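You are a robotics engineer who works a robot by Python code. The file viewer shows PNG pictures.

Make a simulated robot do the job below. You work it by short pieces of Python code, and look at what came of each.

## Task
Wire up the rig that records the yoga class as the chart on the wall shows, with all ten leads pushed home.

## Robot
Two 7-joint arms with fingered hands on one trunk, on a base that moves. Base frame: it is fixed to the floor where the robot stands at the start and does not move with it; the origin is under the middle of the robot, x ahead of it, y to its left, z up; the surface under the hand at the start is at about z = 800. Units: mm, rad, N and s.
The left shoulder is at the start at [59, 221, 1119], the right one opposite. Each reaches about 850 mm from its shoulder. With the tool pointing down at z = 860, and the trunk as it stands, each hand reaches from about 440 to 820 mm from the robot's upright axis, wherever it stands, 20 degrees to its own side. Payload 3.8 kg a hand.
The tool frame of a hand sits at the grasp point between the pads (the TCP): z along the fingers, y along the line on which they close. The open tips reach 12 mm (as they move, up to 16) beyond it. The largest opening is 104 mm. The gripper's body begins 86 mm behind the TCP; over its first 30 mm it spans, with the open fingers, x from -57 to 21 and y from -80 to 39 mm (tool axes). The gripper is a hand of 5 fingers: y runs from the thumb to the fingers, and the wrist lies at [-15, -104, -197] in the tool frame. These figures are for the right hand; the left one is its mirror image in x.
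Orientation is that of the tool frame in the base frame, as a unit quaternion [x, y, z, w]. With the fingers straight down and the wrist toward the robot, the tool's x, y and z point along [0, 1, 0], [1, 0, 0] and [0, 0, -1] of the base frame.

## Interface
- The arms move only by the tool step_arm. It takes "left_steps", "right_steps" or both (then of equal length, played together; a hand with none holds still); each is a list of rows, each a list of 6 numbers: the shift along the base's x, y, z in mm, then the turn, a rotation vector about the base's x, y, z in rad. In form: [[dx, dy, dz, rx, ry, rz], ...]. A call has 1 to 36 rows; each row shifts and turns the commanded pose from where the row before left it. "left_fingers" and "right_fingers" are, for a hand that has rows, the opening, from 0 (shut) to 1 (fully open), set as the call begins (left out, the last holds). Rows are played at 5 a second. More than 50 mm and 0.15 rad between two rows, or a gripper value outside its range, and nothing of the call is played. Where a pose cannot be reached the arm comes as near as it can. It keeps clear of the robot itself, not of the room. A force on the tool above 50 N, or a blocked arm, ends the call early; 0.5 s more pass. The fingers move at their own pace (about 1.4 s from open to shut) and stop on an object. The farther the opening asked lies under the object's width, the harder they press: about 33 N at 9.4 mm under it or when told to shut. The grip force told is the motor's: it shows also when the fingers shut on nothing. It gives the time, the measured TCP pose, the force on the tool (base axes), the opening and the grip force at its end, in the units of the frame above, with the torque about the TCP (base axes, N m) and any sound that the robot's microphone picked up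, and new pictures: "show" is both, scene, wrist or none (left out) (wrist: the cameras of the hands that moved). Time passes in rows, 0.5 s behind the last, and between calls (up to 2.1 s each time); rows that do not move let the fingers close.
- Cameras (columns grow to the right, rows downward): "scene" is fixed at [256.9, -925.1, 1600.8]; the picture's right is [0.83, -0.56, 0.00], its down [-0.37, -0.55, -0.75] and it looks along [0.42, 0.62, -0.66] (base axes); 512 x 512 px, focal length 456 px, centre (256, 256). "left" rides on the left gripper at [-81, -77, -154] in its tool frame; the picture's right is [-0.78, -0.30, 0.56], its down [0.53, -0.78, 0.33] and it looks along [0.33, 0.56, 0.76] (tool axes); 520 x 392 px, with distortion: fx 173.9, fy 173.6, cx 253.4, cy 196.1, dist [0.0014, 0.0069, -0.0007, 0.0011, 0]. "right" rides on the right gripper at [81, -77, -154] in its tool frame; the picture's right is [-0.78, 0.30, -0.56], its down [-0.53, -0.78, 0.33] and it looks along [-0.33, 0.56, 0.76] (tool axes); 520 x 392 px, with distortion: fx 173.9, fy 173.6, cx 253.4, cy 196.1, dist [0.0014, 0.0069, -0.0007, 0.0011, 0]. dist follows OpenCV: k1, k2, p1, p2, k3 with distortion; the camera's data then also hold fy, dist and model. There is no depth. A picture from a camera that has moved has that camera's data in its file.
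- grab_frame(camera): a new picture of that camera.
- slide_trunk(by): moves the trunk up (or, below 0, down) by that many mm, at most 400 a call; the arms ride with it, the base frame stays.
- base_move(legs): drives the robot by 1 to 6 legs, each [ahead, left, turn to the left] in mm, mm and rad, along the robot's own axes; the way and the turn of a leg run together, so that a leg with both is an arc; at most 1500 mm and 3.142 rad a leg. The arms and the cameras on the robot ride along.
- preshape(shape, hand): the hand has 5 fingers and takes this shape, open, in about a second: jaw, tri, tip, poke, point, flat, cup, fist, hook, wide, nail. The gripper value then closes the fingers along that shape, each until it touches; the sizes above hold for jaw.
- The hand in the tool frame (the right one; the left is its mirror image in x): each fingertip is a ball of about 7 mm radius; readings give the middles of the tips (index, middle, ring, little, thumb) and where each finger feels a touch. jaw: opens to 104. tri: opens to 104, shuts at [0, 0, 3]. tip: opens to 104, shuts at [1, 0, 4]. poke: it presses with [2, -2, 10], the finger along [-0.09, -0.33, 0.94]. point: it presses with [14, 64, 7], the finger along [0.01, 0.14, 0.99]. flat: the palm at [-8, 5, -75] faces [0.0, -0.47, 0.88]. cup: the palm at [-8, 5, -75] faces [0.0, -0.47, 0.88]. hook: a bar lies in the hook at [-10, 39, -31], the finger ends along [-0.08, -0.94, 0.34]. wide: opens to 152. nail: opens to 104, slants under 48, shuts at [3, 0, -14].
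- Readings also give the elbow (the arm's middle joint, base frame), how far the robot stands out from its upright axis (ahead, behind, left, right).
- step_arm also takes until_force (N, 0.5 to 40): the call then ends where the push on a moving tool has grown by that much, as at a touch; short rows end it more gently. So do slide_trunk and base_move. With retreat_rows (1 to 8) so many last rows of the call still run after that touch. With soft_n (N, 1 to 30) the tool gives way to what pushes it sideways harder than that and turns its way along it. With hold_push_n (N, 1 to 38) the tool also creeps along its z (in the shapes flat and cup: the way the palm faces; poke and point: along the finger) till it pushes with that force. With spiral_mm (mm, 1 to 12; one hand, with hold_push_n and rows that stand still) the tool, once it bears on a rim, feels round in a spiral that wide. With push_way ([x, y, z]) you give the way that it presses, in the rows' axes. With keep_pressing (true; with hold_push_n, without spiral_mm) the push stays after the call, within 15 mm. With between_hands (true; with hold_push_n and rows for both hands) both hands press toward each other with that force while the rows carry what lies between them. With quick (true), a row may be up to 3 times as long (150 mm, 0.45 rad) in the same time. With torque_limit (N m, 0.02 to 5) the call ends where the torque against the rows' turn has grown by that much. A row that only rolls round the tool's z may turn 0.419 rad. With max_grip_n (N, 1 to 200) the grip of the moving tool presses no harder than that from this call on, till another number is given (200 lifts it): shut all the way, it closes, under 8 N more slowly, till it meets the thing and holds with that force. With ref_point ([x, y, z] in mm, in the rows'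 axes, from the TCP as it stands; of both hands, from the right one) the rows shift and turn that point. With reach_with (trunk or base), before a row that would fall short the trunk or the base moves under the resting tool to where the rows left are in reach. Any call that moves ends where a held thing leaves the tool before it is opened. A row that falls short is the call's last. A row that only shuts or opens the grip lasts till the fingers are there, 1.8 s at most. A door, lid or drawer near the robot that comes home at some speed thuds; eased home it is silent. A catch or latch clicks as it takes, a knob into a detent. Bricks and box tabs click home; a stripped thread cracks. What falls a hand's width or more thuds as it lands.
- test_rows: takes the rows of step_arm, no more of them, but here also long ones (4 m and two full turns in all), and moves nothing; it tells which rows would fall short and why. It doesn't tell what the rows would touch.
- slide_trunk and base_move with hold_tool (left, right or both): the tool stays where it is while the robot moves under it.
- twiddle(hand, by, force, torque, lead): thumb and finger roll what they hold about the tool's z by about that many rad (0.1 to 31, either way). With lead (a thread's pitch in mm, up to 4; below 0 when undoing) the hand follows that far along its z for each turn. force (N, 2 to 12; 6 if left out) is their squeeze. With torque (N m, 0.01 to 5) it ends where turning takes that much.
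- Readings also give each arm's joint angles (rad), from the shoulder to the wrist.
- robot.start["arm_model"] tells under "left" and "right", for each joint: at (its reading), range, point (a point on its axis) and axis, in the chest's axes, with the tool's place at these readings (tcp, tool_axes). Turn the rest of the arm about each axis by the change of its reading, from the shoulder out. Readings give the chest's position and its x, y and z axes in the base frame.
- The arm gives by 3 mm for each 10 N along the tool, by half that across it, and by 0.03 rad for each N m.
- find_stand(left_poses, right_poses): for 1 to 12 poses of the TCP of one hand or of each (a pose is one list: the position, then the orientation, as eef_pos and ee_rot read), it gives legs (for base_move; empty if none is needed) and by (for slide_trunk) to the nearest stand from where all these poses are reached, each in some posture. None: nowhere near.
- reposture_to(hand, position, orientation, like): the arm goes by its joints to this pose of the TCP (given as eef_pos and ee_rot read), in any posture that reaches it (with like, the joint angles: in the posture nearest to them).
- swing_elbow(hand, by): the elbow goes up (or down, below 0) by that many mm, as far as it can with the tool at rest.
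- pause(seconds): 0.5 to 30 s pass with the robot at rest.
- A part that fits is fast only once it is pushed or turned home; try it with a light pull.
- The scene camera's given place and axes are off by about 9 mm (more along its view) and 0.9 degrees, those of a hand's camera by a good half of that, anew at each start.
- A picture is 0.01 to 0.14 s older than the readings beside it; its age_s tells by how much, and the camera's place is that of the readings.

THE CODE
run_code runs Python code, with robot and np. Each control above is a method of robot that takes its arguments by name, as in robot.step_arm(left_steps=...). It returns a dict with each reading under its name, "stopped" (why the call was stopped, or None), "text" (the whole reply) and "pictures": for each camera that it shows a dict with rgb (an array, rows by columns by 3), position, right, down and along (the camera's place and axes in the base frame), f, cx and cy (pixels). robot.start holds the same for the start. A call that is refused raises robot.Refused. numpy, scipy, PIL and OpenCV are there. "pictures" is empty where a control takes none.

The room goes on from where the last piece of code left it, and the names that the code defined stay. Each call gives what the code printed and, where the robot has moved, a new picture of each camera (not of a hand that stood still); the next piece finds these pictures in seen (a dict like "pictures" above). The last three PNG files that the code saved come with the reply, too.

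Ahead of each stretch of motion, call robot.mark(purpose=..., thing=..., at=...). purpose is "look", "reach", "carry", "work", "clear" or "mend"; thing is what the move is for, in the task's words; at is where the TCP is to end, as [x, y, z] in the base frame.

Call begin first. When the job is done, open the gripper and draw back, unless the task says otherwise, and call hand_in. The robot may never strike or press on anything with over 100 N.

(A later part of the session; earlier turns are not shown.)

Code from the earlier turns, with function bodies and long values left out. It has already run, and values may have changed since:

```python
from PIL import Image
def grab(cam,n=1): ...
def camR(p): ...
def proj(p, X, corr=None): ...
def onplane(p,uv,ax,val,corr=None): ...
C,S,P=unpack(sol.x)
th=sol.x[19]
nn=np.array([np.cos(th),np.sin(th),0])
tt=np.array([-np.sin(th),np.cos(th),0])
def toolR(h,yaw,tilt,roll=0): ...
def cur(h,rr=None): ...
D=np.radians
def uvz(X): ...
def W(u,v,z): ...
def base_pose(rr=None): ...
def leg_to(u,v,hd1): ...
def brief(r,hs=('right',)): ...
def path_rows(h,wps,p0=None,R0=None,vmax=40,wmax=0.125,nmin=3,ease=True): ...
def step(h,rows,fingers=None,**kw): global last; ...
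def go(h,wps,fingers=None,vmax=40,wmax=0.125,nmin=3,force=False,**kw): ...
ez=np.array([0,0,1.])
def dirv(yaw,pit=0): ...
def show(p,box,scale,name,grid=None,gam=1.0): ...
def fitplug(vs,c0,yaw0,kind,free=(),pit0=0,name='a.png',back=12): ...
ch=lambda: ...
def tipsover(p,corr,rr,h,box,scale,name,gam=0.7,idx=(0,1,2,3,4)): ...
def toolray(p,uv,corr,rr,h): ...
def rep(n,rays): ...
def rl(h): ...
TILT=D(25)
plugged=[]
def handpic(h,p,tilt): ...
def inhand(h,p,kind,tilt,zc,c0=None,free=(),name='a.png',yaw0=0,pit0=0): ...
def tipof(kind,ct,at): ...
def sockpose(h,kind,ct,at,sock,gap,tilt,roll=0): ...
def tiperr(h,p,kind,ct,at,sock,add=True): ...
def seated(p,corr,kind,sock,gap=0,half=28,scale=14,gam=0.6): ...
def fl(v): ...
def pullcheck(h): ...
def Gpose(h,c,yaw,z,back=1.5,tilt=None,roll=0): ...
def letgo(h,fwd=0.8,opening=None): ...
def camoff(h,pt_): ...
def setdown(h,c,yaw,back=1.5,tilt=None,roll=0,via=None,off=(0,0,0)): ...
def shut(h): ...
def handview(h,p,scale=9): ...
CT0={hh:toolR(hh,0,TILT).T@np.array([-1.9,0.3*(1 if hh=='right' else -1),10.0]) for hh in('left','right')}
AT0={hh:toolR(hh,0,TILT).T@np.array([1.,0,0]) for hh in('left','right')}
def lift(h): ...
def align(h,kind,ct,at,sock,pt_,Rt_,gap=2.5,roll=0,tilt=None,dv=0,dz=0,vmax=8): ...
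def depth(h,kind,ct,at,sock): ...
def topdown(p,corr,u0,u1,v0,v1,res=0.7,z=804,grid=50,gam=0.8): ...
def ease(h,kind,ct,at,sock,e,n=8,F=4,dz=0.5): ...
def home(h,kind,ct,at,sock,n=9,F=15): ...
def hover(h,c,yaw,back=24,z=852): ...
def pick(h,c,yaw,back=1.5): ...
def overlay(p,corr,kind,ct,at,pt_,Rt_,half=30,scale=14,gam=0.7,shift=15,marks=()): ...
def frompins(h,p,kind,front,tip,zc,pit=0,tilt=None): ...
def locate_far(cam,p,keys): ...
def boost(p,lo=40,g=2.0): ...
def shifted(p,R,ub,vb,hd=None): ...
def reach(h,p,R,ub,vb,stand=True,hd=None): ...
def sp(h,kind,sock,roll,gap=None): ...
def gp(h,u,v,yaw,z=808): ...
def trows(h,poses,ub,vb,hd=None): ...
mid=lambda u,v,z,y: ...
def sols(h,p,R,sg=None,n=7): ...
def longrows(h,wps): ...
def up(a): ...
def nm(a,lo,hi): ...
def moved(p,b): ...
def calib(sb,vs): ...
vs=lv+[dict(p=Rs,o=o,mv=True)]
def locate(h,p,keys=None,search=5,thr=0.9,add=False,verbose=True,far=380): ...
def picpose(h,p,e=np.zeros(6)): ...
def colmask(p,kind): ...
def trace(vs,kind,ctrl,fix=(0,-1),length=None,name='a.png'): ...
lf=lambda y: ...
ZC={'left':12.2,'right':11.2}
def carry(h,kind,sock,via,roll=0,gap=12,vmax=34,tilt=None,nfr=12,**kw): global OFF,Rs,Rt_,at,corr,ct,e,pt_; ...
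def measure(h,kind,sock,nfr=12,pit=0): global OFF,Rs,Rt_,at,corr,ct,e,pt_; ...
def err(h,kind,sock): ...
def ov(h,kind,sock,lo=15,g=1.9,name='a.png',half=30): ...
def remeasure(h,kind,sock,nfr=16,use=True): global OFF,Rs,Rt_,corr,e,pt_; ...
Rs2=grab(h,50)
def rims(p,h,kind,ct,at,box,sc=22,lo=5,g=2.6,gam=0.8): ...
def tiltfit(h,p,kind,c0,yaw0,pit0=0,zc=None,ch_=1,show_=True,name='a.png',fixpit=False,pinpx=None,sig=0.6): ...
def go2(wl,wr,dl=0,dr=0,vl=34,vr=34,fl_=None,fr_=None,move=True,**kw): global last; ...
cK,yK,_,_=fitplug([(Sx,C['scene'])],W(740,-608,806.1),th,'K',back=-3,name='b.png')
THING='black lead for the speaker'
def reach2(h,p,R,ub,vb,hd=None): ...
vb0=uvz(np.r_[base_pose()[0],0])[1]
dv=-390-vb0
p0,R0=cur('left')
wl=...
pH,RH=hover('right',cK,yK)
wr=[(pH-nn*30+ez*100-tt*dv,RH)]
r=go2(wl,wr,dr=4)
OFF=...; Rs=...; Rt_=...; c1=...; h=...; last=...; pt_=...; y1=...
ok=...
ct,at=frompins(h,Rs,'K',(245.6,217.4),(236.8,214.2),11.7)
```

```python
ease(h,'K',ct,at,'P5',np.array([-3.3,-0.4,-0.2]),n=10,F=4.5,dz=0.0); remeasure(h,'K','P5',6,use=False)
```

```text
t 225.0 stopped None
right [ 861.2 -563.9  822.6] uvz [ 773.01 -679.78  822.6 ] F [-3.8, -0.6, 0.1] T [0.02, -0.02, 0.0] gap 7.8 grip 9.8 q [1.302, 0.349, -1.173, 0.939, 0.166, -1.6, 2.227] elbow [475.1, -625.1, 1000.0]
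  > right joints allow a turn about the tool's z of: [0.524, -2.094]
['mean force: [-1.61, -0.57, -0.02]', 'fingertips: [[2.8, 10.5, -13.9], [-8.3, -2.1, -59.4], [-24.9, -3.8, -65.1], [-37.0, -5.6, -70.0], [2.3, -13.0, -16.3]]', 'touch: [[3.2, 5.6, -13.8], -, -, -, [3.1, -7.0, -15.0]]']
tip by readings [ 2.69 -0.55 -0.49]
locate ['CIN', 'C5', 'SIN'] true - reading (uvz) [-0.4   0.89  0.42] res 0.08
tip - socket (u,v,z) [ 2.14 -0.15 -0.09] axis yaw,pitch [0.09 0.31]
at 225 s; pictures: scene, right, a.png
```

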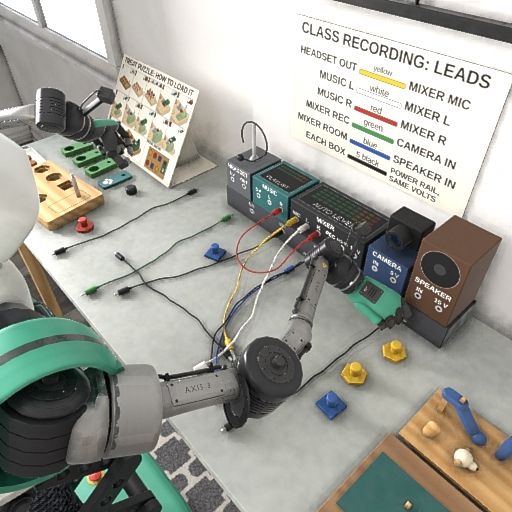

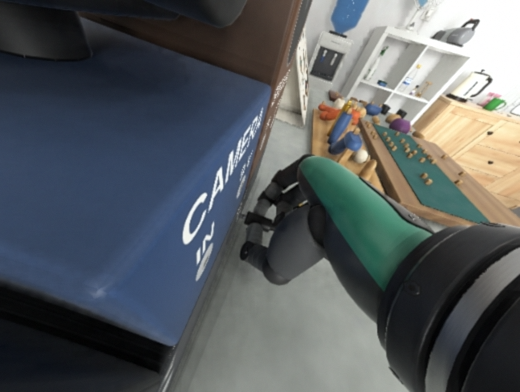

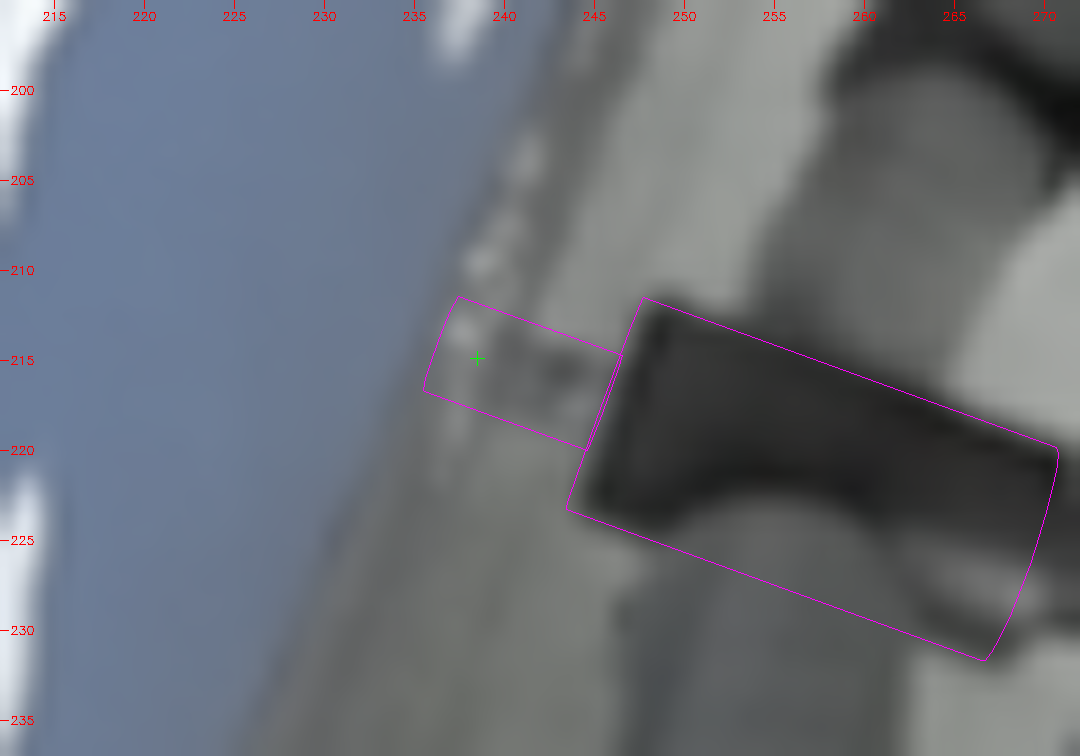

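```python
def home2(h,kind,sock,n1=6,n2=10,F=19,need=3.5):
    step(h,[[0]*6]*n1,hold_push_n=10,push_way=fl(nn),max_grip_n=13); rl(h); d=depth(h,kind,ct,at,sock)
    if 'snap' in last['text']: return True
    if d[0]+OFF@nn<need: print('NOT ENTERING'); remeasure(h,kind,sock,8,use=False); return False
    for i in range(2):
        step(h,[[0]*6]*(n2 if i==0 else 7),hold_push_n=F+2*i,push_way=fl(nn),max_grip_n=20+2*i); rl(h); depth(h,kind,ct,at,sock)
        if 'snap' in last['text']: return True
        if np.linalg.norm(uvz(np.array(last[h+'_force']))[1:])>7: break
    remeasure(h,kind,sock,8,use=False); return False
sn=home2(h,'K','P5'); print(sn)
if sn: pullcheck(h); plugged.append('P5'); letgo(h)
```

```text
t 226.5 stopped None
right [ 865.2 -563.5  822.7] uvz [ 777.02 -679.95  822.7 ] F [-7.1, -1.5, -0.1] T [0.03, -0.13, 0.03] gap 7.5 grip 13.0 q [1.307, 0.337, -1.171, 0.908, 0.164, -1.587, 2.222] elbow [474.9, -619.3, 1003.7]
  > right joints allow a turn about the tool's z of: [0.349, -2.094]
['mean force: [-5.33, -1.44, 0.02]', 'fingertips: [[3.7, 9.5, -13.9], [-8.1, -3.0, -59.2], [-24.9, -3.8, -65.1], [-37.0, -5.6, -70.0], [1.5, -13.4, -16.6]]', 'touch: [[3.0, 5.3, -12.2], -, -, -, [2.5, -6.8, -13.7]]']
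tip by readings [ 6.7  -0.72 -0.39]
t 228.7 stopped None
right [ 872.2 -561.9  823.9] uvz [ 784.18 -679.36  823.9 ] F [-17.1, -2.3, 0.2] T [0.04, -0.18, 0.04] gap 7.1 grip 20.0 q [1.325, 0.297, -1.171, 0.831, 0.161, -1.553, 2.213] elbow [475.4, -607.3, 1007.5]
  > right joints allow a turn about the tool's z of: [0.349, -1.92]
  > heard: snap
['mean force: [-12.1, -1.32, -0.29]', 'fingertips: [[2.6, 10.6, -13.4], [-8.1, -3.0, -59.2], [-24.9, -3.8, -65.1], [-37.0, -5.6, -70.0], [1.4, -11.4, -16.4]]', 'touch: [[3.2, 4.8, -11.3], -, -, -, [2.3, -7.0, -14.1]]']
tip by readings [13.86 -0.21  0.82]
True
t 230.2 stopped None
right [ 865.7 -562.6  823.2] uvz [ 777.65 -679.13  823.2 ] F [1.8, 0.4, 0.2] T [-0.05, 0.03, 0.0] gap 5.8 grip 13.0 q [1.307, 0.333, -1.161, 0.908, 0.162, -1.588, 2.215] elbow [476.4, -619.6, 1002.0]
  > right joints allow a turn about the tool's z of: [0.349, -2.094]
moved back 6.5 mean F [-2.08, -0.84, -0.66]
t 231.9 stopped None
right [ 865.5 -563.6  822.6] uvz [ 777.31 -680.09  822.6 ] F [-0.3, 0.6, -0.6] T [0.01, -0.01, 0.03] gap 26.4 grip 0.0 q [1.307, 0.332, -1.159, 0.902, 0.161, -1.585, 2.213] elbow [476.4, -619.6, 1002.0]
  > right joints allow a turn about the tool's z of: [0.349, -2.094]
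at 232 s; pictures: scene, right
```

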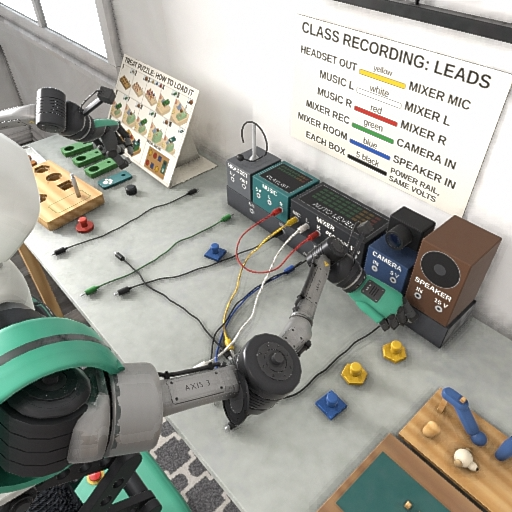

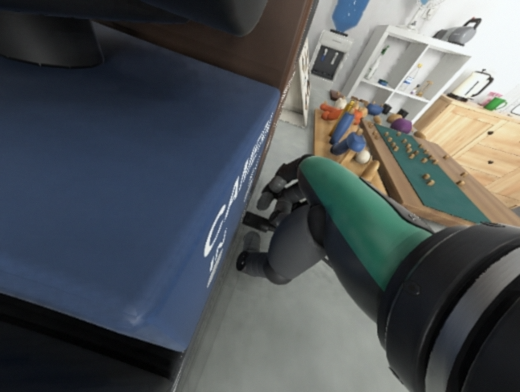

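```python
Rs=grab(h,8); corr,_,_=locate(h,Rs)
Sx=grab('scene',10)
cK,yK,_,_=fitplug([(Sx,C['scene'])],onplane(Sx,(231,424),2,806.1,C['scene']),th+D(175),'K',back=-6,name='b.png')
Image.fromarray(seated(Rs,corr,'K','P5',half=25,scale=16)).save('a.png')
pH,RH=hover(h,cK,yK)
p0,R0=cur(h)
wps=[(p0-nn*16+ez*16,R0),(p0-nn*60+ez*60+tt*10,R0),(W(570,-635,935),toolR(h,th+D(70),TILT)),(W(450,-625,915),toolR(h,th+D(140),TILT)),(pH,RH)]
print(robot.test_rows(right_steps=path_rows(h,wps,vmax=34,wmax=0.14)[:36])['text'])
```

```text
locate ['CIN', 'C5', 'SIN'] true - reading (uvz) [-0.38  0.66  0.37] res 0.32
plug K uvz [ 367.39 -621.16  806.1 ] yaw rel 228.4 pit 0.0 {'L': 24.0, 'D': 12.2, 'pl': 9.5, 'pd': 5.5} rms 1.17
every row is in reach
right fingertips at the last pose, as now bent (base frame): [[447.0, -530.0, 853.0], [480.0, -524.0, 879.0], [492.0, -509.0, 880.0], [501.0, -500.0, 880.0], [482.0, -552.0, 854.0]]
at 232 s; pictures: scene, b.png, a.png
```

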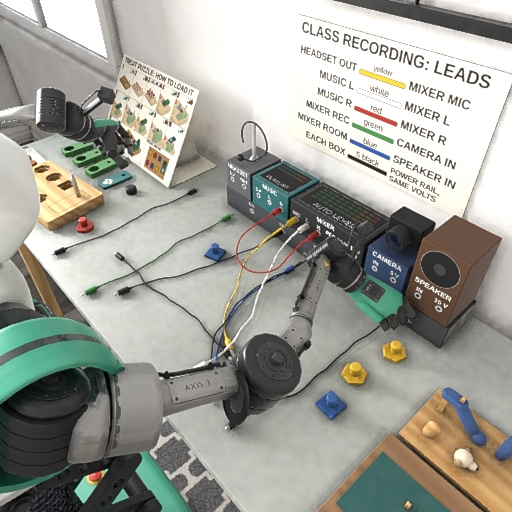

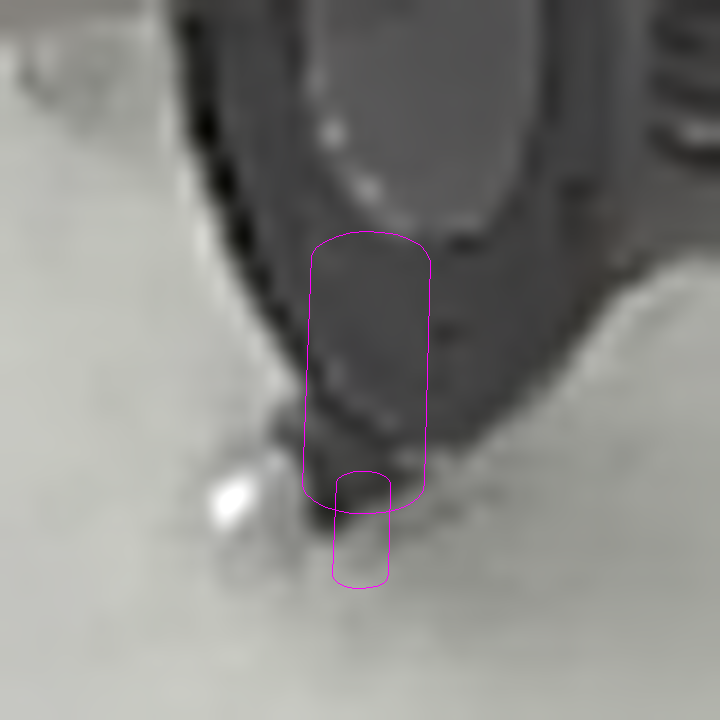

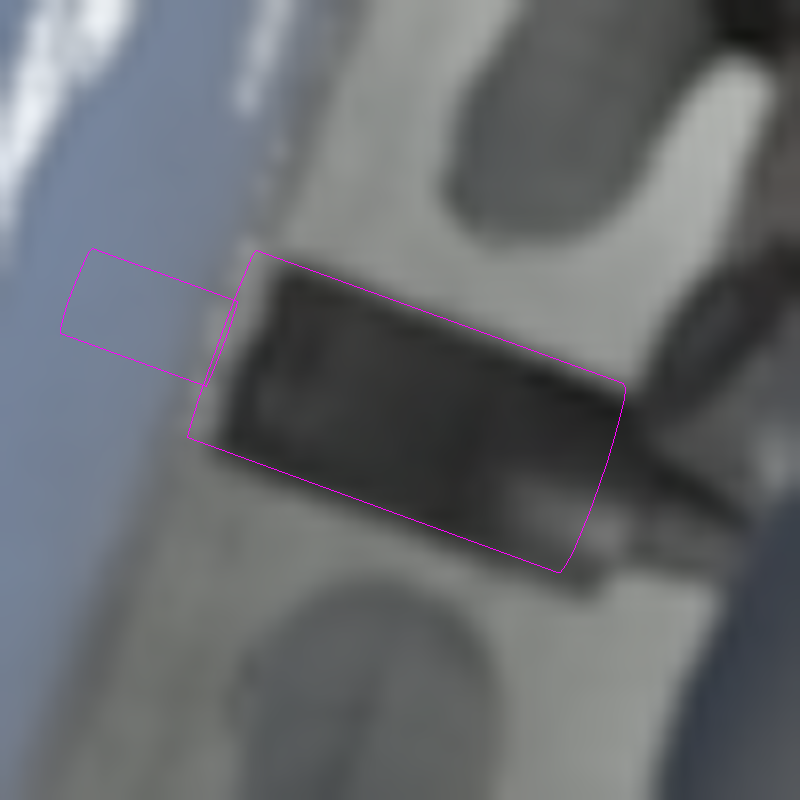

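```python
q0=proj(Sx,cK,C['scene'])[0]; x0,y0=int(q0[0]-20),int(q0[1]-20)
tip=onplane(Sx,(x0+222/18,y0+512/18),2,806.1,C['scene']); yK=th+D(178); cK=tip-dirv(yK)*20.5; print(uvz(cK))
pH,RH=hover(h,cK,yK)
wps=[(p0-nn*16+ez*16,R0),(p0-nn*60+ez*60+tt*10,R0),(W(570,-635,935),toolR(h,th+D(70),TILT)),(W(450,-625,915),toolR(h,th+D(140),TILT)),(pH,RH)]
robot.mark(purpose='reach',thing=THING,at=fl(Gpose(h,cK,yK,807)[0]))
if go(h,wps,vmax=36,wmax=0.14):
    Rs=grab(h,6); c1,y1,_,_=fitplug([(Rs,C[h])],cK,yK,'K',back=-3)
```

```text
[ 367.57 -623.56  806.1 ]
27 every row is in reach
t 237.7 stopped None
right [ 472.5 -560.8  839.2] uvz [ 388.64 -621.86  839.2 ] F [-0.2, -0.2, -0.9] T [0.01, -0.01, 0.0] gap 26.4 grip 0.1 q [0.956, 1.326, -1.014, 1.953, 2.096, -1.395, -0.92] elbow [322.9, -849.3, 1054.7]
  > right joints allow a turn about the tool's z of: [3.491, -2.269]
plug K uvz [ 365.83 -626.99  806.1 ] yaw rel 171.5 pit 0.0 {'L': 24.0, 'D': 12.2, 'pl': 9.5, 'pd': 5.5} rms 0.46
at 238 s; pictures: scene, right, a.png
```

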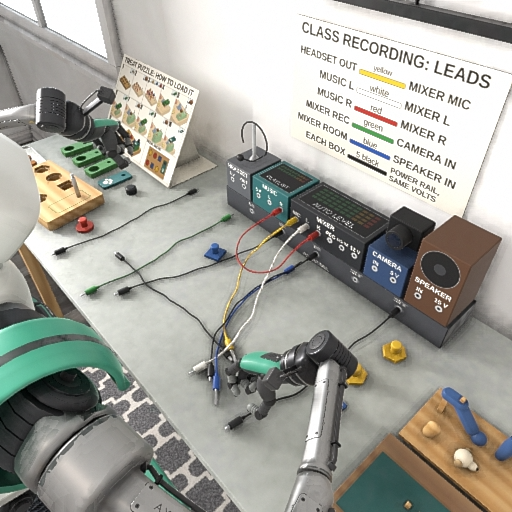

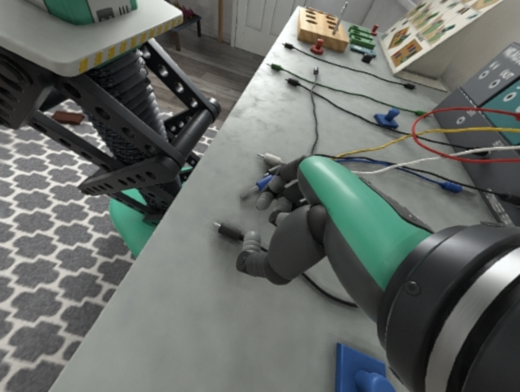

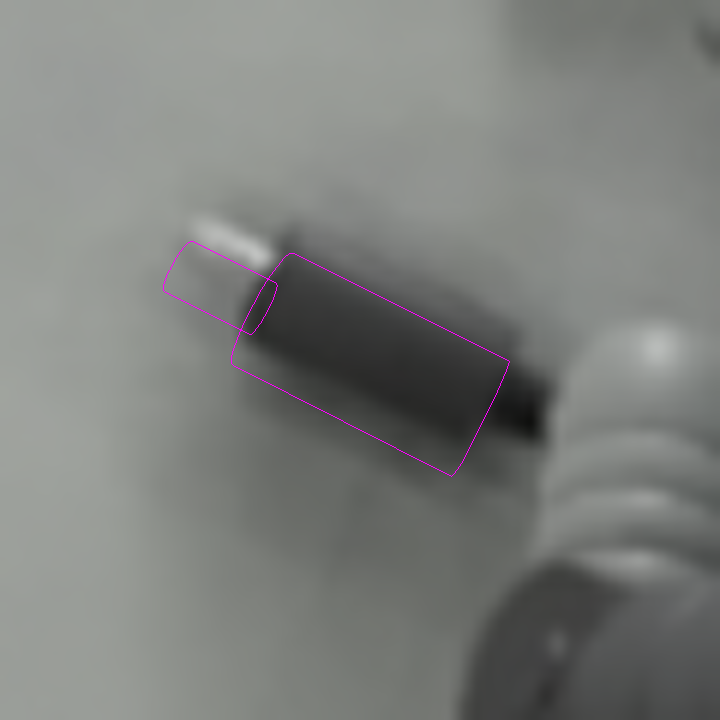

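```python
def croporg(p,corr,c,half=30):
    q=proj(p,c,corr)[0]; H,Wd=p['rgb'].shape[:2]; return np.array([int(np.clip(q[0]-half,0,Wd-2*half)),int(np.clip(q[1]-half,0,H-2*half))])
def bypix(p,corr,org,rear,front,z=806.1,sc=12):
    a=onplane(p,org+np.array(rear)/sc,2,z,corr); b=onplane(p,org+np.array(front)/sc,2,z,corr); d=b-a; y=np.arctan2(d[1],d[0])
    print('bypix',uvz((a+b)/2),'len',np.linalg.norm(d).round(1),'yaw',np.degrees(y-th).round(1)); return (a+b)/2,y
c1,y1=bypix(Rs,C[h],croporg(Rs,C[h],c1),(493,391),(266,284)); y1%=2*np.pi
Sx=grab('scene',8); fitplug([(Sx,C['scene'])],c1,y1,'K',back=-3,name='b.png')
def lift(h):
    step(h,[[0,0,4,0,0,0],[0,0,8,0,0,0],[0,0,8,0,0,0]],fingers=0.0,max_grip_n=12); rl(h)
    return last[h+'_finger_gap']
def carry(h,kind,sock,via,roll=0,gap=12,vmax=34,tilt=None,nfr=8,grip=20,**kw):
    pT,RT=sockpose(h,kind,CT0[h],AT0[h],sock,gap,TILT if tilt is None else tilt,roll); pT=pT-OFF
    robot.mark(purpose='carry',thing=THING,at=fl(pT))
    gp_=lift(h)
    if not 4<gp_<14: print('LOST'); return False
    p0,R0_=cur(h)
    wps=[(p,R0_ if y is None else toolR(h,th+D(y),TILT,roll*f)) for p,y,f in via]+[(pT,RT)]
    if go(h,wps,vmax=vmax,fingers=0.0,max_grip_n=grip,**kw) is None: return False
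    rl(h); measure(h,kind,sock,nfr); return True
def ease(h,kind,ct,at,sock,e,n=9,F=4.5,dz=0.0):
    d=-tt*e[1]-ez*(e[2]-dz)
    step(h,[list(d)+[0,0,0]]+[[0]*6]*n,hold_push_n=F,push_way=fl(nn),max_grip_n=11); rl(h); return depth(h,kind,ct,at,sock)
CT0['right']=toolR('right',0,TILT).T@np.array([-2.3,0,11.7]); ZC['right']=11.7
ok=pick(h,c1,y1); print(ok)
if ok:
    ok=carry(h,'K','S15',[(W(420,-610,895),160,0),(W(520,-592,950),100,0),(W(630,-655,960),35,0.4),(W(705,-742,920),3,0.9),(W(733,-754,895),0,1)],roll=D(8),gap=13,wmax=0.14)
    Sx=grab('scene',8); show(Sx,(330,240,460,400),7,'b.png',10,0.7); print(uvz(np.array(Rs['position'])))
```

```text
bypix [ 365.61 -624.21  806.1 ] len 24.9 yaw -187.0
plug K uvz [ 367.5  -628.06  806.1 ] yaw rel 171.5 pit 0.0 {'L': 24.0, 'D': 12.2, 'pl': 9.5, 'pd': 5.5} rms 0.55
5 every row is in reach
t 239.1 stopped None
right [ 446.1 -565.4  797.5] uvz [ 361.85 -622.69  797.5 ] F [0.4, -0.6, -0.8] T [-0.02, 0.02, -0.02] gap 26.4 grip 0.0 q [0.84, 1.417, -1.058, 2.023, 2.079, -1.203, -0.96] elbow [297.4, -861.3, 1068.6]
  > right joints allow a turn about the tool's z of: [3.316, -2.443]
t 240.7 stopped None
right [ 447.3 -564.8  793.3] uvz [ 363.12 -622.27  793.3 ] F [0.3, -1.5, 4.3] T [-0.07, -0.05, 0.01] gap 26.2 grip 0.1 q [0.836, 1.412, -1.061, 2.016, 2.072, -1.199, -0.963] elbow [298.8, -861.2, 1063.8]
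  > right joints allow a turn about the tool's z of: [3.316, -2.443]
['mean force: [-0.01, -0.47, 1.63]', 'fingertips: [[3.1, 19.9, -15.1], [-7.9, -4.2, -47.7], [-25.3, -6.9, -55.1], [-35.6, -8.4, -61.7], [2.1, -21.2, -15.0]]', 'touch: [[-3.2, 21.2, -7.9], -, -, -, [-1.6, -23.7, -8.2]]']
G [ 366.66 -624.16  806.99]
t 242.2 stopped None
right [ 447.  -564.6  793.2] uvz [ 362.85 -622.03  793.2 ] F [-0.3, -0.3, 2.4] T [-0.03, -0.01, 0.0] gap 8.6 grip 3.4 q [0.834, 1.412, -1.061, 2.018, 2.073, -1.197, -0.963] elbow [298.8, -861.2, 1063.8]
  > right joints allow a turn about the tool's z of: [3.316, -2.443]
['mean force: [0.06, 0.02, 2.6]', 'fingertips: [[3.2, 9.9, -14.8], [-8.3, -3.9, -51.9], [-25.2, -7.0, -58.7], [-34.8, -8.0, -66.6], [3.1, -14.4, -15.0]]', 'touch: [[2.7, 6.2, -13.1], -, -, -, [1.8, -9.1, -13.8]]']
G [ 366.39 -623.94  806.89]
True
t 243.2 stopped None
right [ 446.2 -565.3  813.6] uvz [ 361.96 -622.61  813.6 ] F [-0.4, -0.1, 0.8] T [0.01, 0.0, 0.0] gap 7.3 grip 5.5 q [0.855, 1.436, -1.033, 2.047, 2.096, -1.225, -0.935] elbow [298.2, -863.4, 1075.8]
  > right joints allow a turn about the tool's z of: [1.396, -2.443]
['fingertips: [[3.6, 10.4, -13.0], [-8.3, -2.6, -57.0], [-24.9, -5.6, -63.8], [-35.8, -5.9, -69.7], [3.5, -13.3, -15.0]]', 'touch: [[4.4, 4.9, -13.1], -, -, -, [3.5, -8.1, -15.0]]']
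27 every row is in reach
t 249.1 stopped None
right [ 856.3 -640.1  888. ] uvz [ 757.4  -754.53  888.  ] F [0.5, 0.4, 0.0] T [0.0, -0.03, 0.02] gap 6.0 grip 9.6 q [1.339, 0.681, -1.007, 1.19, 0.532, -1.564, 2.093] elbow [454.2, -717.8, 1029.9]
  > right joints allow a turn about the tool's z of: [0.698, -1.571]
['fingertips: [[4.1, 9.4, -13.3], [-8.8, -1.9, -59.2], [-25.7, -4.6, -64.8], [-37.8, -6.0, -71.3], [3.5, -13.3, -15.0]]', 'touch: [[2.7, 3.7, -11.6], -, -, -, [3.2, -8.0, -12.6]]']
locate ['C5', 'SIN', 'S15'] true - reading (uvz) [-0.42  0.22  1.38] res 0.13
OFF [-0.45  0.06 -0.46]
in hand (level frame) [-2.66  0.98 11.7 ] rel G [ 1.17 -0.52 -1.96] yaw -2.7 rms 0.45
tip - socket (u,v,z) [-13.5   -1.14   0.6 ] axis yaw,pitch [-2.49 -0.24]
[ 765.19 -701.3  1072.4 ]
at 249 s; pictures: scene, right, a.png, b.png
```

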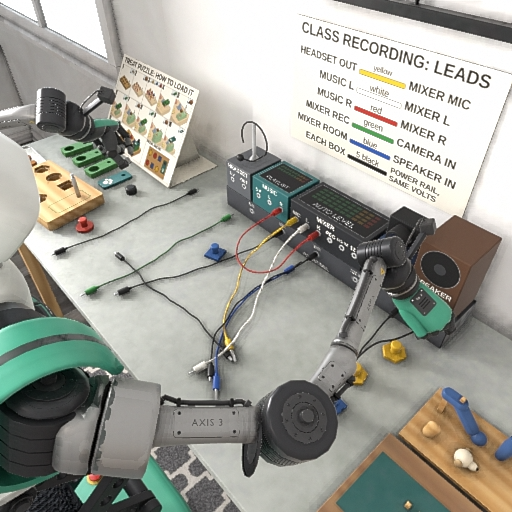

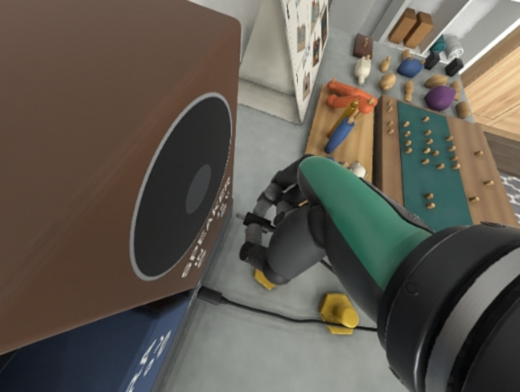

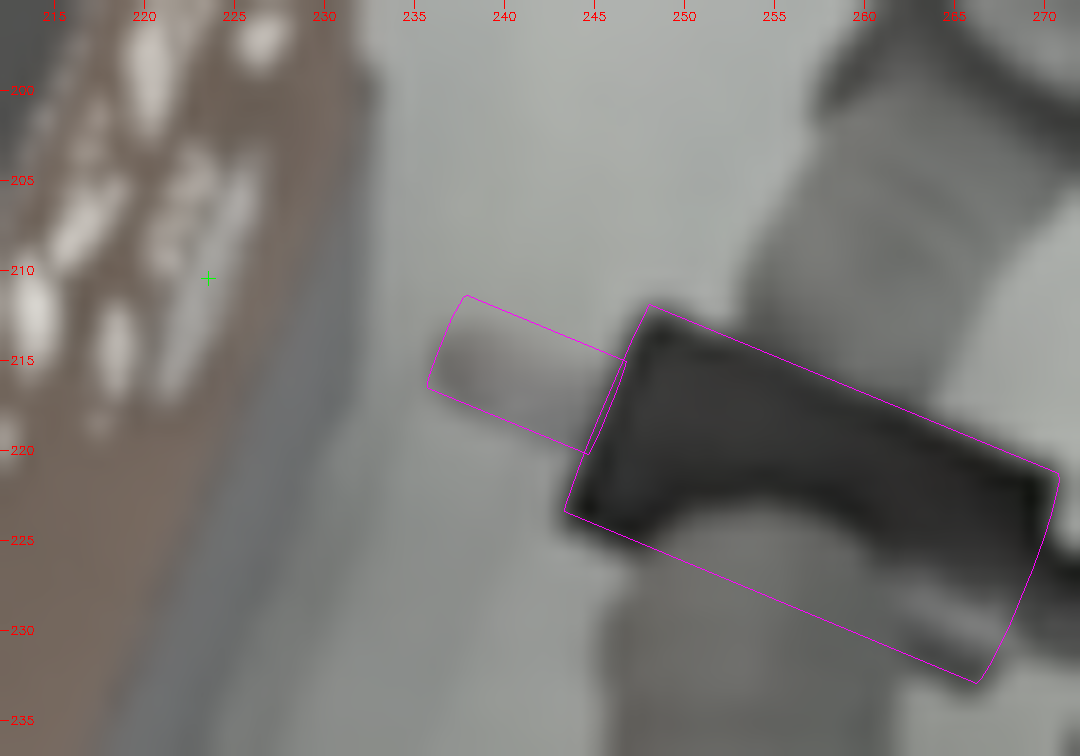

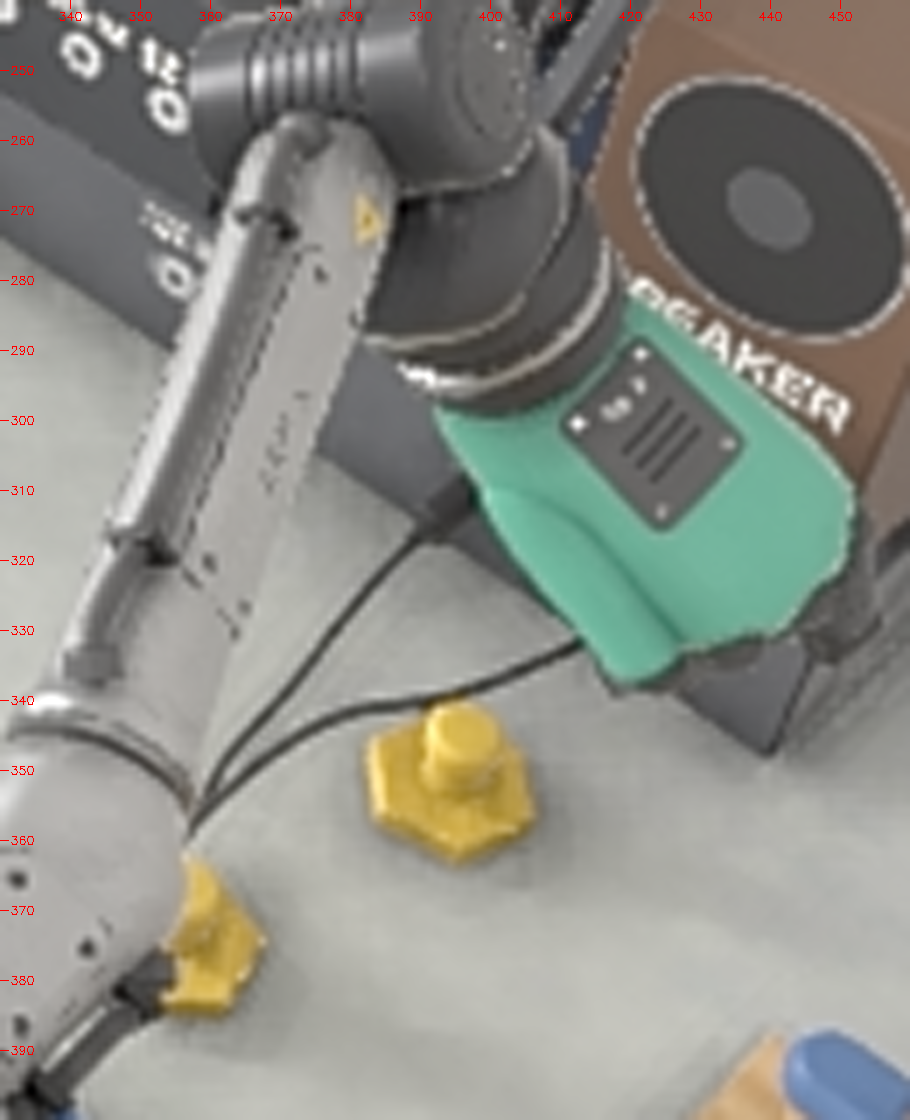

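```python
ct,at=frompins(h,Rs,'K',(245.4,218.1),(236.6,214.5),11.7,pit=D(1.5)); e=err(h,'K','S15')
align(h,'K',ct,at,'S15',pt_,Rt_,gap=3.5,roll=D(8)); remeasure(h,'K','S15',6)
```

```text
pin length 9.3 centre [-2.49  1.48 11.69] yaw -1.7
tip - socket (u,v,z) [-13.33  -0.34   1.29] axis yaw,pitch [-1.69  1.41]
t 250.3 stopped None
right [ 865.7 -637.2  888.2] uvz [ 767.12 -752.99  888.2 ] F [0.3, 0.5, 0.7] T [0.03, 0.03, 0.0] gap 5.8 grip 8.9 q [1.365, 0.642, -1.007, 1.108, 0.541, -1.538, 2.028] elbow [457.4, -707.9, 1032.3]
  > right joints allow a turn about the tool's z of: [0.524, -1.571]
locate ['SIN'] true - reading (uvz) [-0.29 -1.07  0.27] res 0.0
new OFF [0.27 0.16 0.01] old [-0.45  0.06 -0.46]
tip - socket (u,v,z) [-3.53  0.34 -0.33] axis yaw,pitch [-0.11  0.01]
at 250 s; pictures: scene, right, a.png
```

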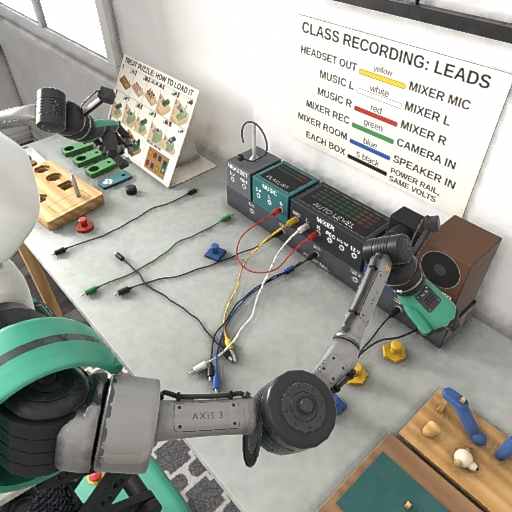

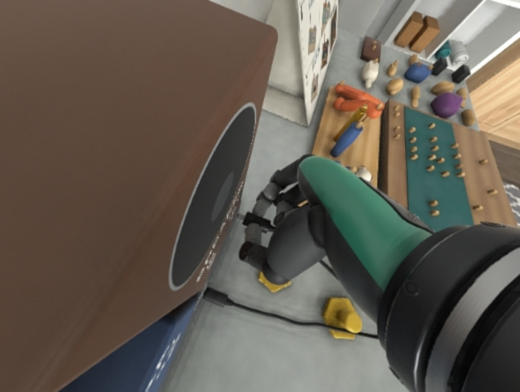

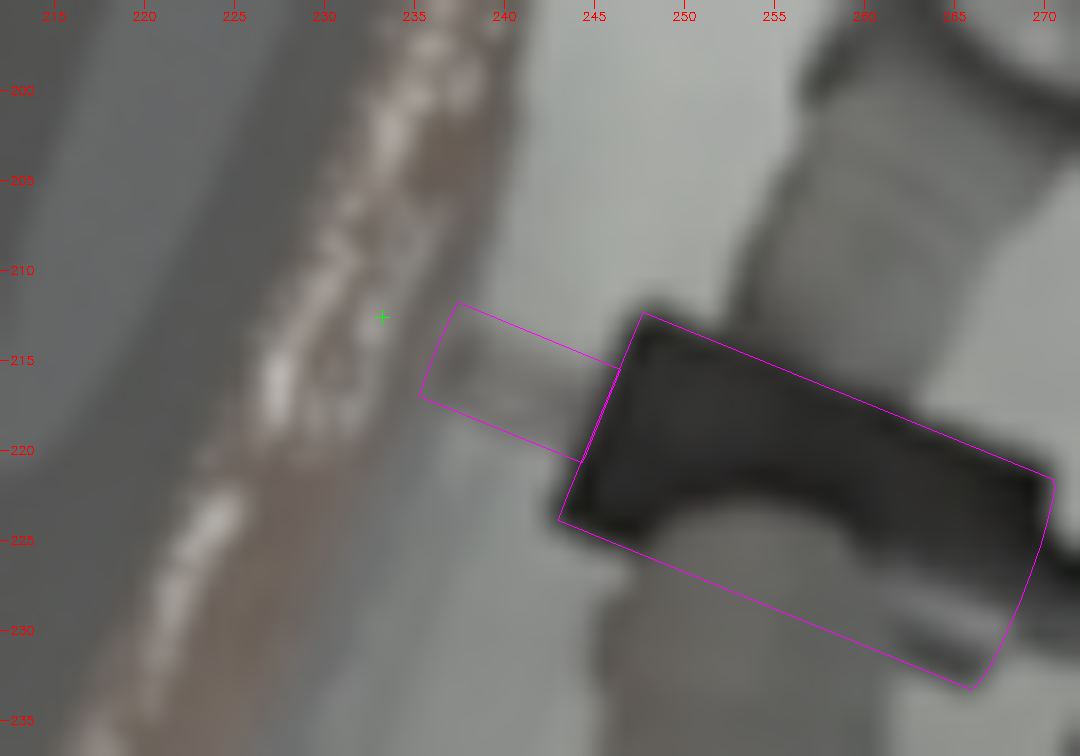

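```python
def finish(h,kind,sock,e,n=9,need1=0.8,rel=True,**kw):
    d=ease(h,kind,ct,at,sock,e,n=n)
    if d[0]+OFF@nn<need1: print('RIM?'); remeasure(h,kind,sock,10,use=False); return False
    sn=home2(h,kind,sock,**kw); print('snap',sn)
    if sn and rel: pullcheck(h); plugged.append(sock); letgo(h)
    return sn
sn=finish(h,'K','S15',np.array([-3.5,0.2,-0.2]),need1=1.5)
if sn:
    Rs=grab(h,8); corr,_,_=locate(h,Rs); Image.fromarray(seated(Rs,corr,'K','S15',half=25,scale=16)).save('a.png')
```

```text
t 252.5 stopped None
right [ 872.8 -637.4  888.6] uvz [ 774.12 -754.19  888.6 ] F [-2.6, -0.2, 0.2] T [0.02, -0.03, -0.01] gap 6.7 grip 11.6 q [1.375, 0.621, -1.007, 1.066, 0.534, -1.522, 2.018] elbow [463.5, -700.8, 1041.2]
  > right joints allow a turn about the tool's z of: [0.524, -1.571]
['mean force: [-1.48, -0.26, 0.22]', 'fingertips: [[4.2, 9.6, -13.4], [-8.8, -1.9, -59.2], [-25.1, -4.6, -65.9], [-37.8, -6.0, -71.3], [3.0, -13.2, -14.0]]', 'touch: [[3.0, 5.2, -12.1], -, -, -, [2.9, -8.3, -14.1]]']
tip by readings [4.08 0.25 0.1 ]
t 253.9 stopped None
right [ 875.5 -637.3  887.7] uvz [ 776.81 -754.47  887.7 ] F [-7.4, -1.6, 0.5] T [0.02, -0.11, -0.01] gap 6.0 grip 12.9 q [1.382, 0.609, -1.009, 1.044, 0.532, -1.517, 2.011] elbow [463.4, -696.5, 1040.3]
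  > right joints allow a turn about the tool's z of: [0.524, -1.571]
['mean force: [-4.91, -1.2, -0.06]', 'fingertips: [[3.4, 9.0, -13.8], [-8.8, -1.9, -59.2], [-25.1, -4.6, -65.9], [-37.8, -6.0, -71.3], [2.1, -13.2, -14.6]]', 'touch: [[2.7, 4.6, -11.8], -, -, -, [2.8, -8.8, -13.7]]']
tip by readings [ 6.77 -0.07 -0.81]
t 256.2 stopped None
right [ 880.9 -636.6  889.4] uvz [ 782.25 -754.54  889.4 ] F [-16.5, -1.9, -0.7] T [-0.01, -0.18, -0.02] gap 6.3 grip 19.5 q [1.403, 0.572, -1.011, 0.972, 0.524, -1.494, 1.991] elbow [467.3, -687.0, 1042.2]
  > right joints allow a turn about the tool's z of: [0.349, -1.571]
  > heard: snap
['mean force: [-11.83, -0.84, 0.13]', 'fingertips: [[4.4, 9.1, -13.4], [-8.8, -1.9, -59.2], [-25.1, -4.6, -65.9], [-37.8, -6.0, -71.3], [1.5, -13.0, -14.8]]', 'touch: [[3.6, 4.7, -11.4], -, -, -, [2.5, -7.5, -11.6]]']
tip by readings [12.23 -0.14  0.86]
snap True
t 257.7 stopped None
right [ 877.5 -635.5  887.7] uvz [ 779.04 -752.97  887.7 ] F [4.5, 0.8, 1.0] T [-0.07, 0.07, 0.06] gap 5.6 grip 20.2 q [1.384, 0.6, -1.002, 1.03, 0.527, -1.513, 2.004] elbow [464.7, -692.8, 1041.3]
  > right joints allow a turn about the tool's z of: [0.524, -1.571]
moved back 3.2 mean F [-1.06, -0.41, 0.76]
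t 259.5 stopped None
right [ 878.5 -637.3  888.6] uvz [ 779.78 -754.89  888.6 ] F [0.4, 0.7, -0.5] T [0.01, 0.05, 0.01] gap 25.9 grip 0.0 q [1.384, 0.599, -1.0, 1.026, 0.524, -1.51, 2.002] elbow [465.6, -694.0, 1040.2]
  > right joints allow a turn about the tool's z of: [0.524, -1.571]
locate [] true - reading (uvz) [-1.07  0.02 -0.67] res None
at 259 s; pictures: scene, right, a.png
```

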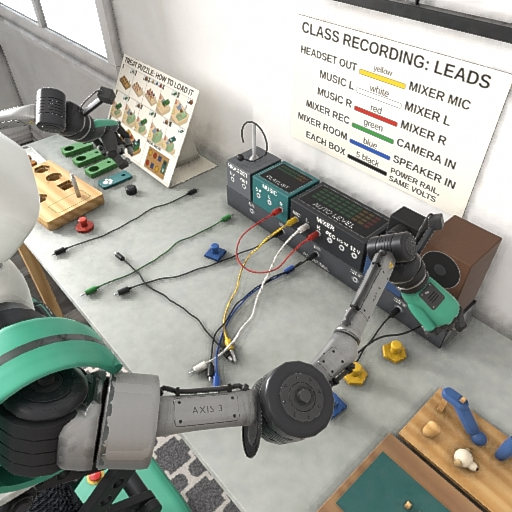

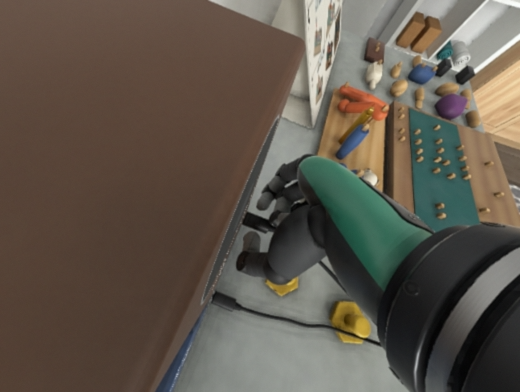

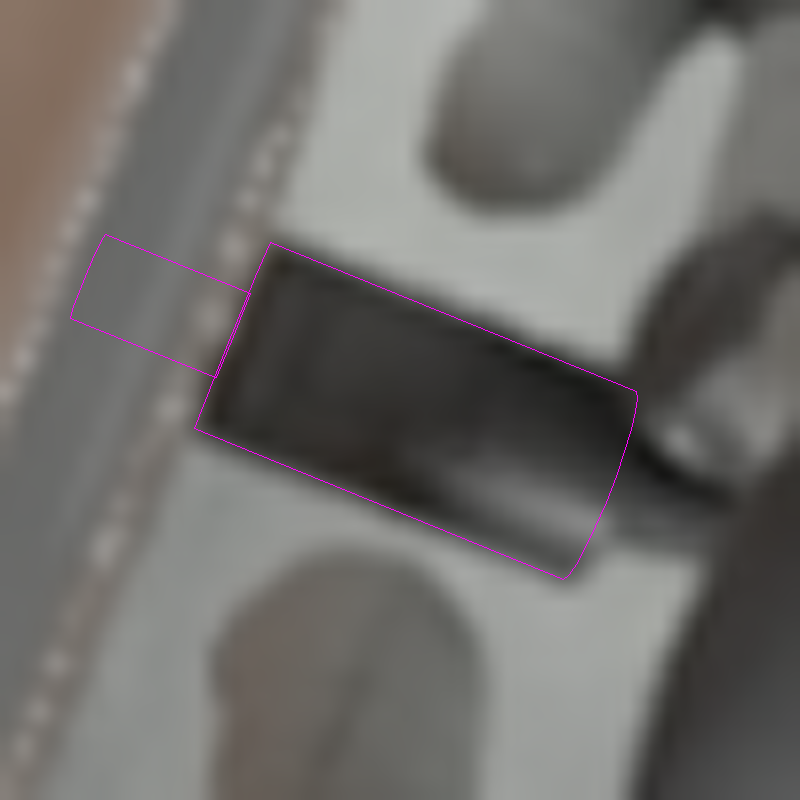

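```python
Rs=grab(h,24)
ims=[seated(Rs,C[h],'K','P5',half=22,scale=16,gam=0.6),show(Rs,(203,278,247,322),16,None,5,0.6)]
Image.fromarray(np.hstack(ims)).save('a.png')
Sx=grab('scene',16)
Image.fromarray(np.hstack([seated(Sx,C['scene'],'K',k,half=14,scale=16,gam=0.6) for k in('P2','P3','P5')])).save('b.png')
```

```text
at 259 s; pictures: a.png, b.png
```

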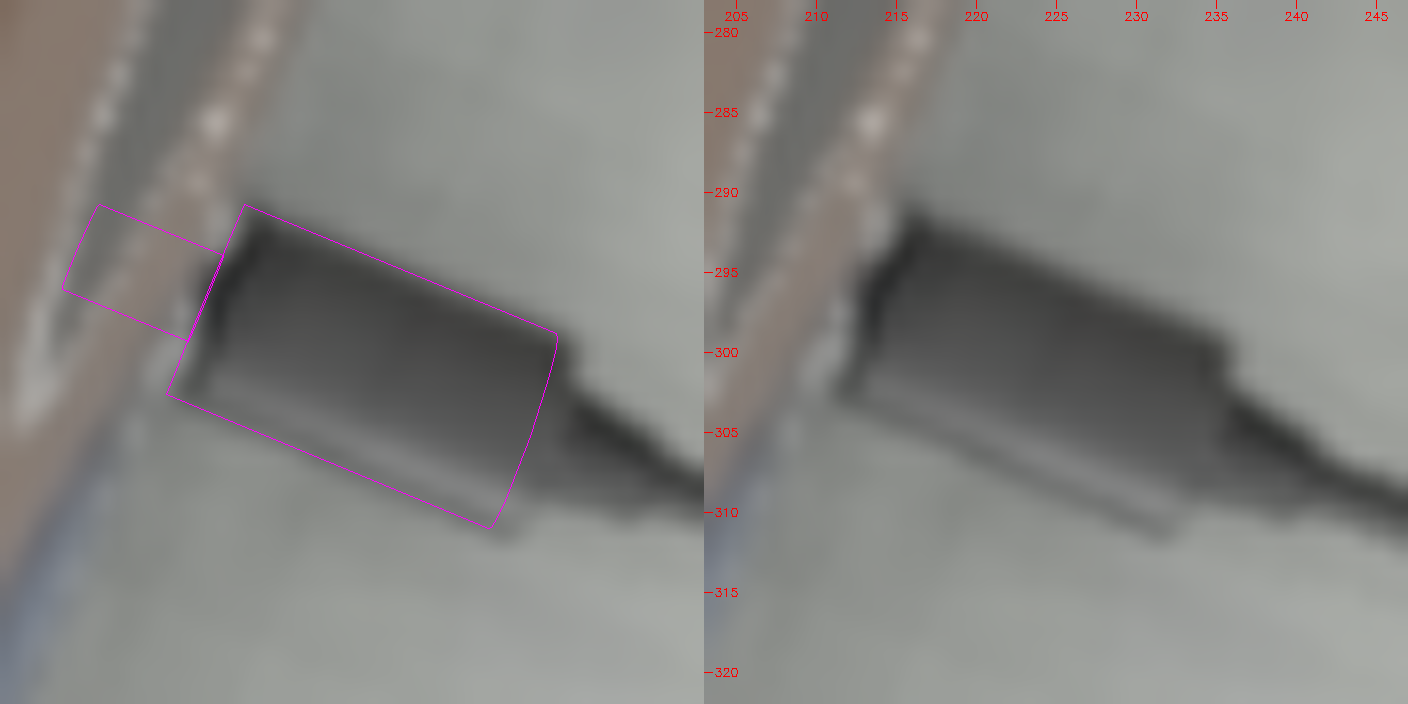

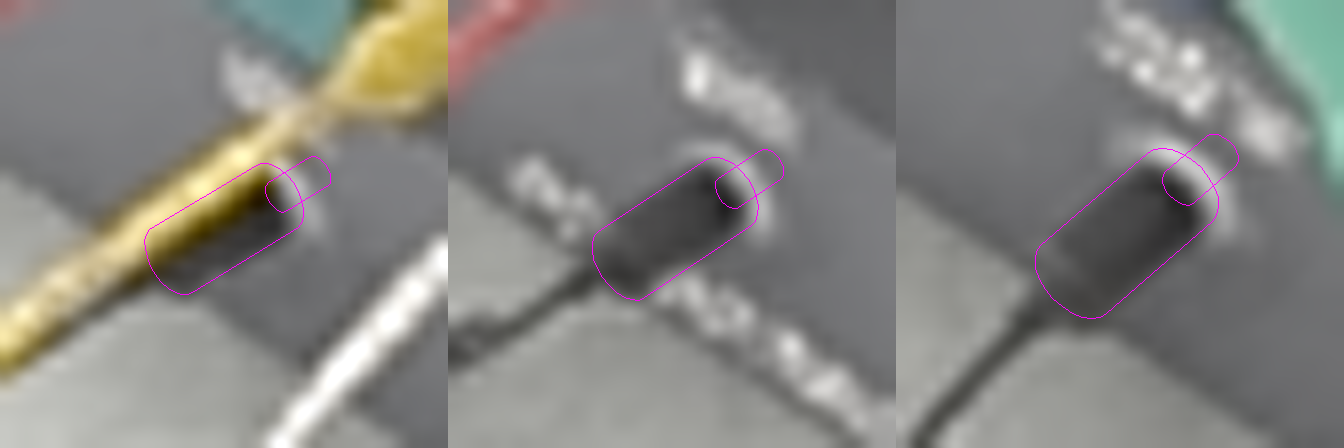

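```python
pp=vs[-1]['p']; cr_,_,_=locate('left',pp,keys=['XL','XR','XREC','XROOM'])
def offcorr(hh,p,off):
    return C[hh]+np.r_[camR(p).T@off,0,0,0]
cr2=offcorr('left',Rs2,W(-0.3,-2.7,-0.7))
ims=[seated(boost(p_,10,2),c_,'K',k,half=22,scale=11,gam=0.7) for p_,c_,k in((pp,cr_,'P2'),(pp,cr_,'P3'),(Rs2,cr2,'P3'))]
ims2=[seated(boost(p_,10,2),c_,kd,k,half=22,scale=11,gam=0.7) for p_,c_,kd,k in((pp,cr_,'Y','XMIC'),(pp,cr_,'R','MR'),(Rs2,cr2,'W','XL'))]
Image.fromarray(np.vstack([np.hstack(ims),np.hstack(ims2)])).save('a.png')
```

```text
locate ['XL', 'XR', 'XREC', 'XROOM'] true - reading (uvz) [ 230.92 -310.06 -164.24] res 0.19
at 259 s; pictures: a.png
```

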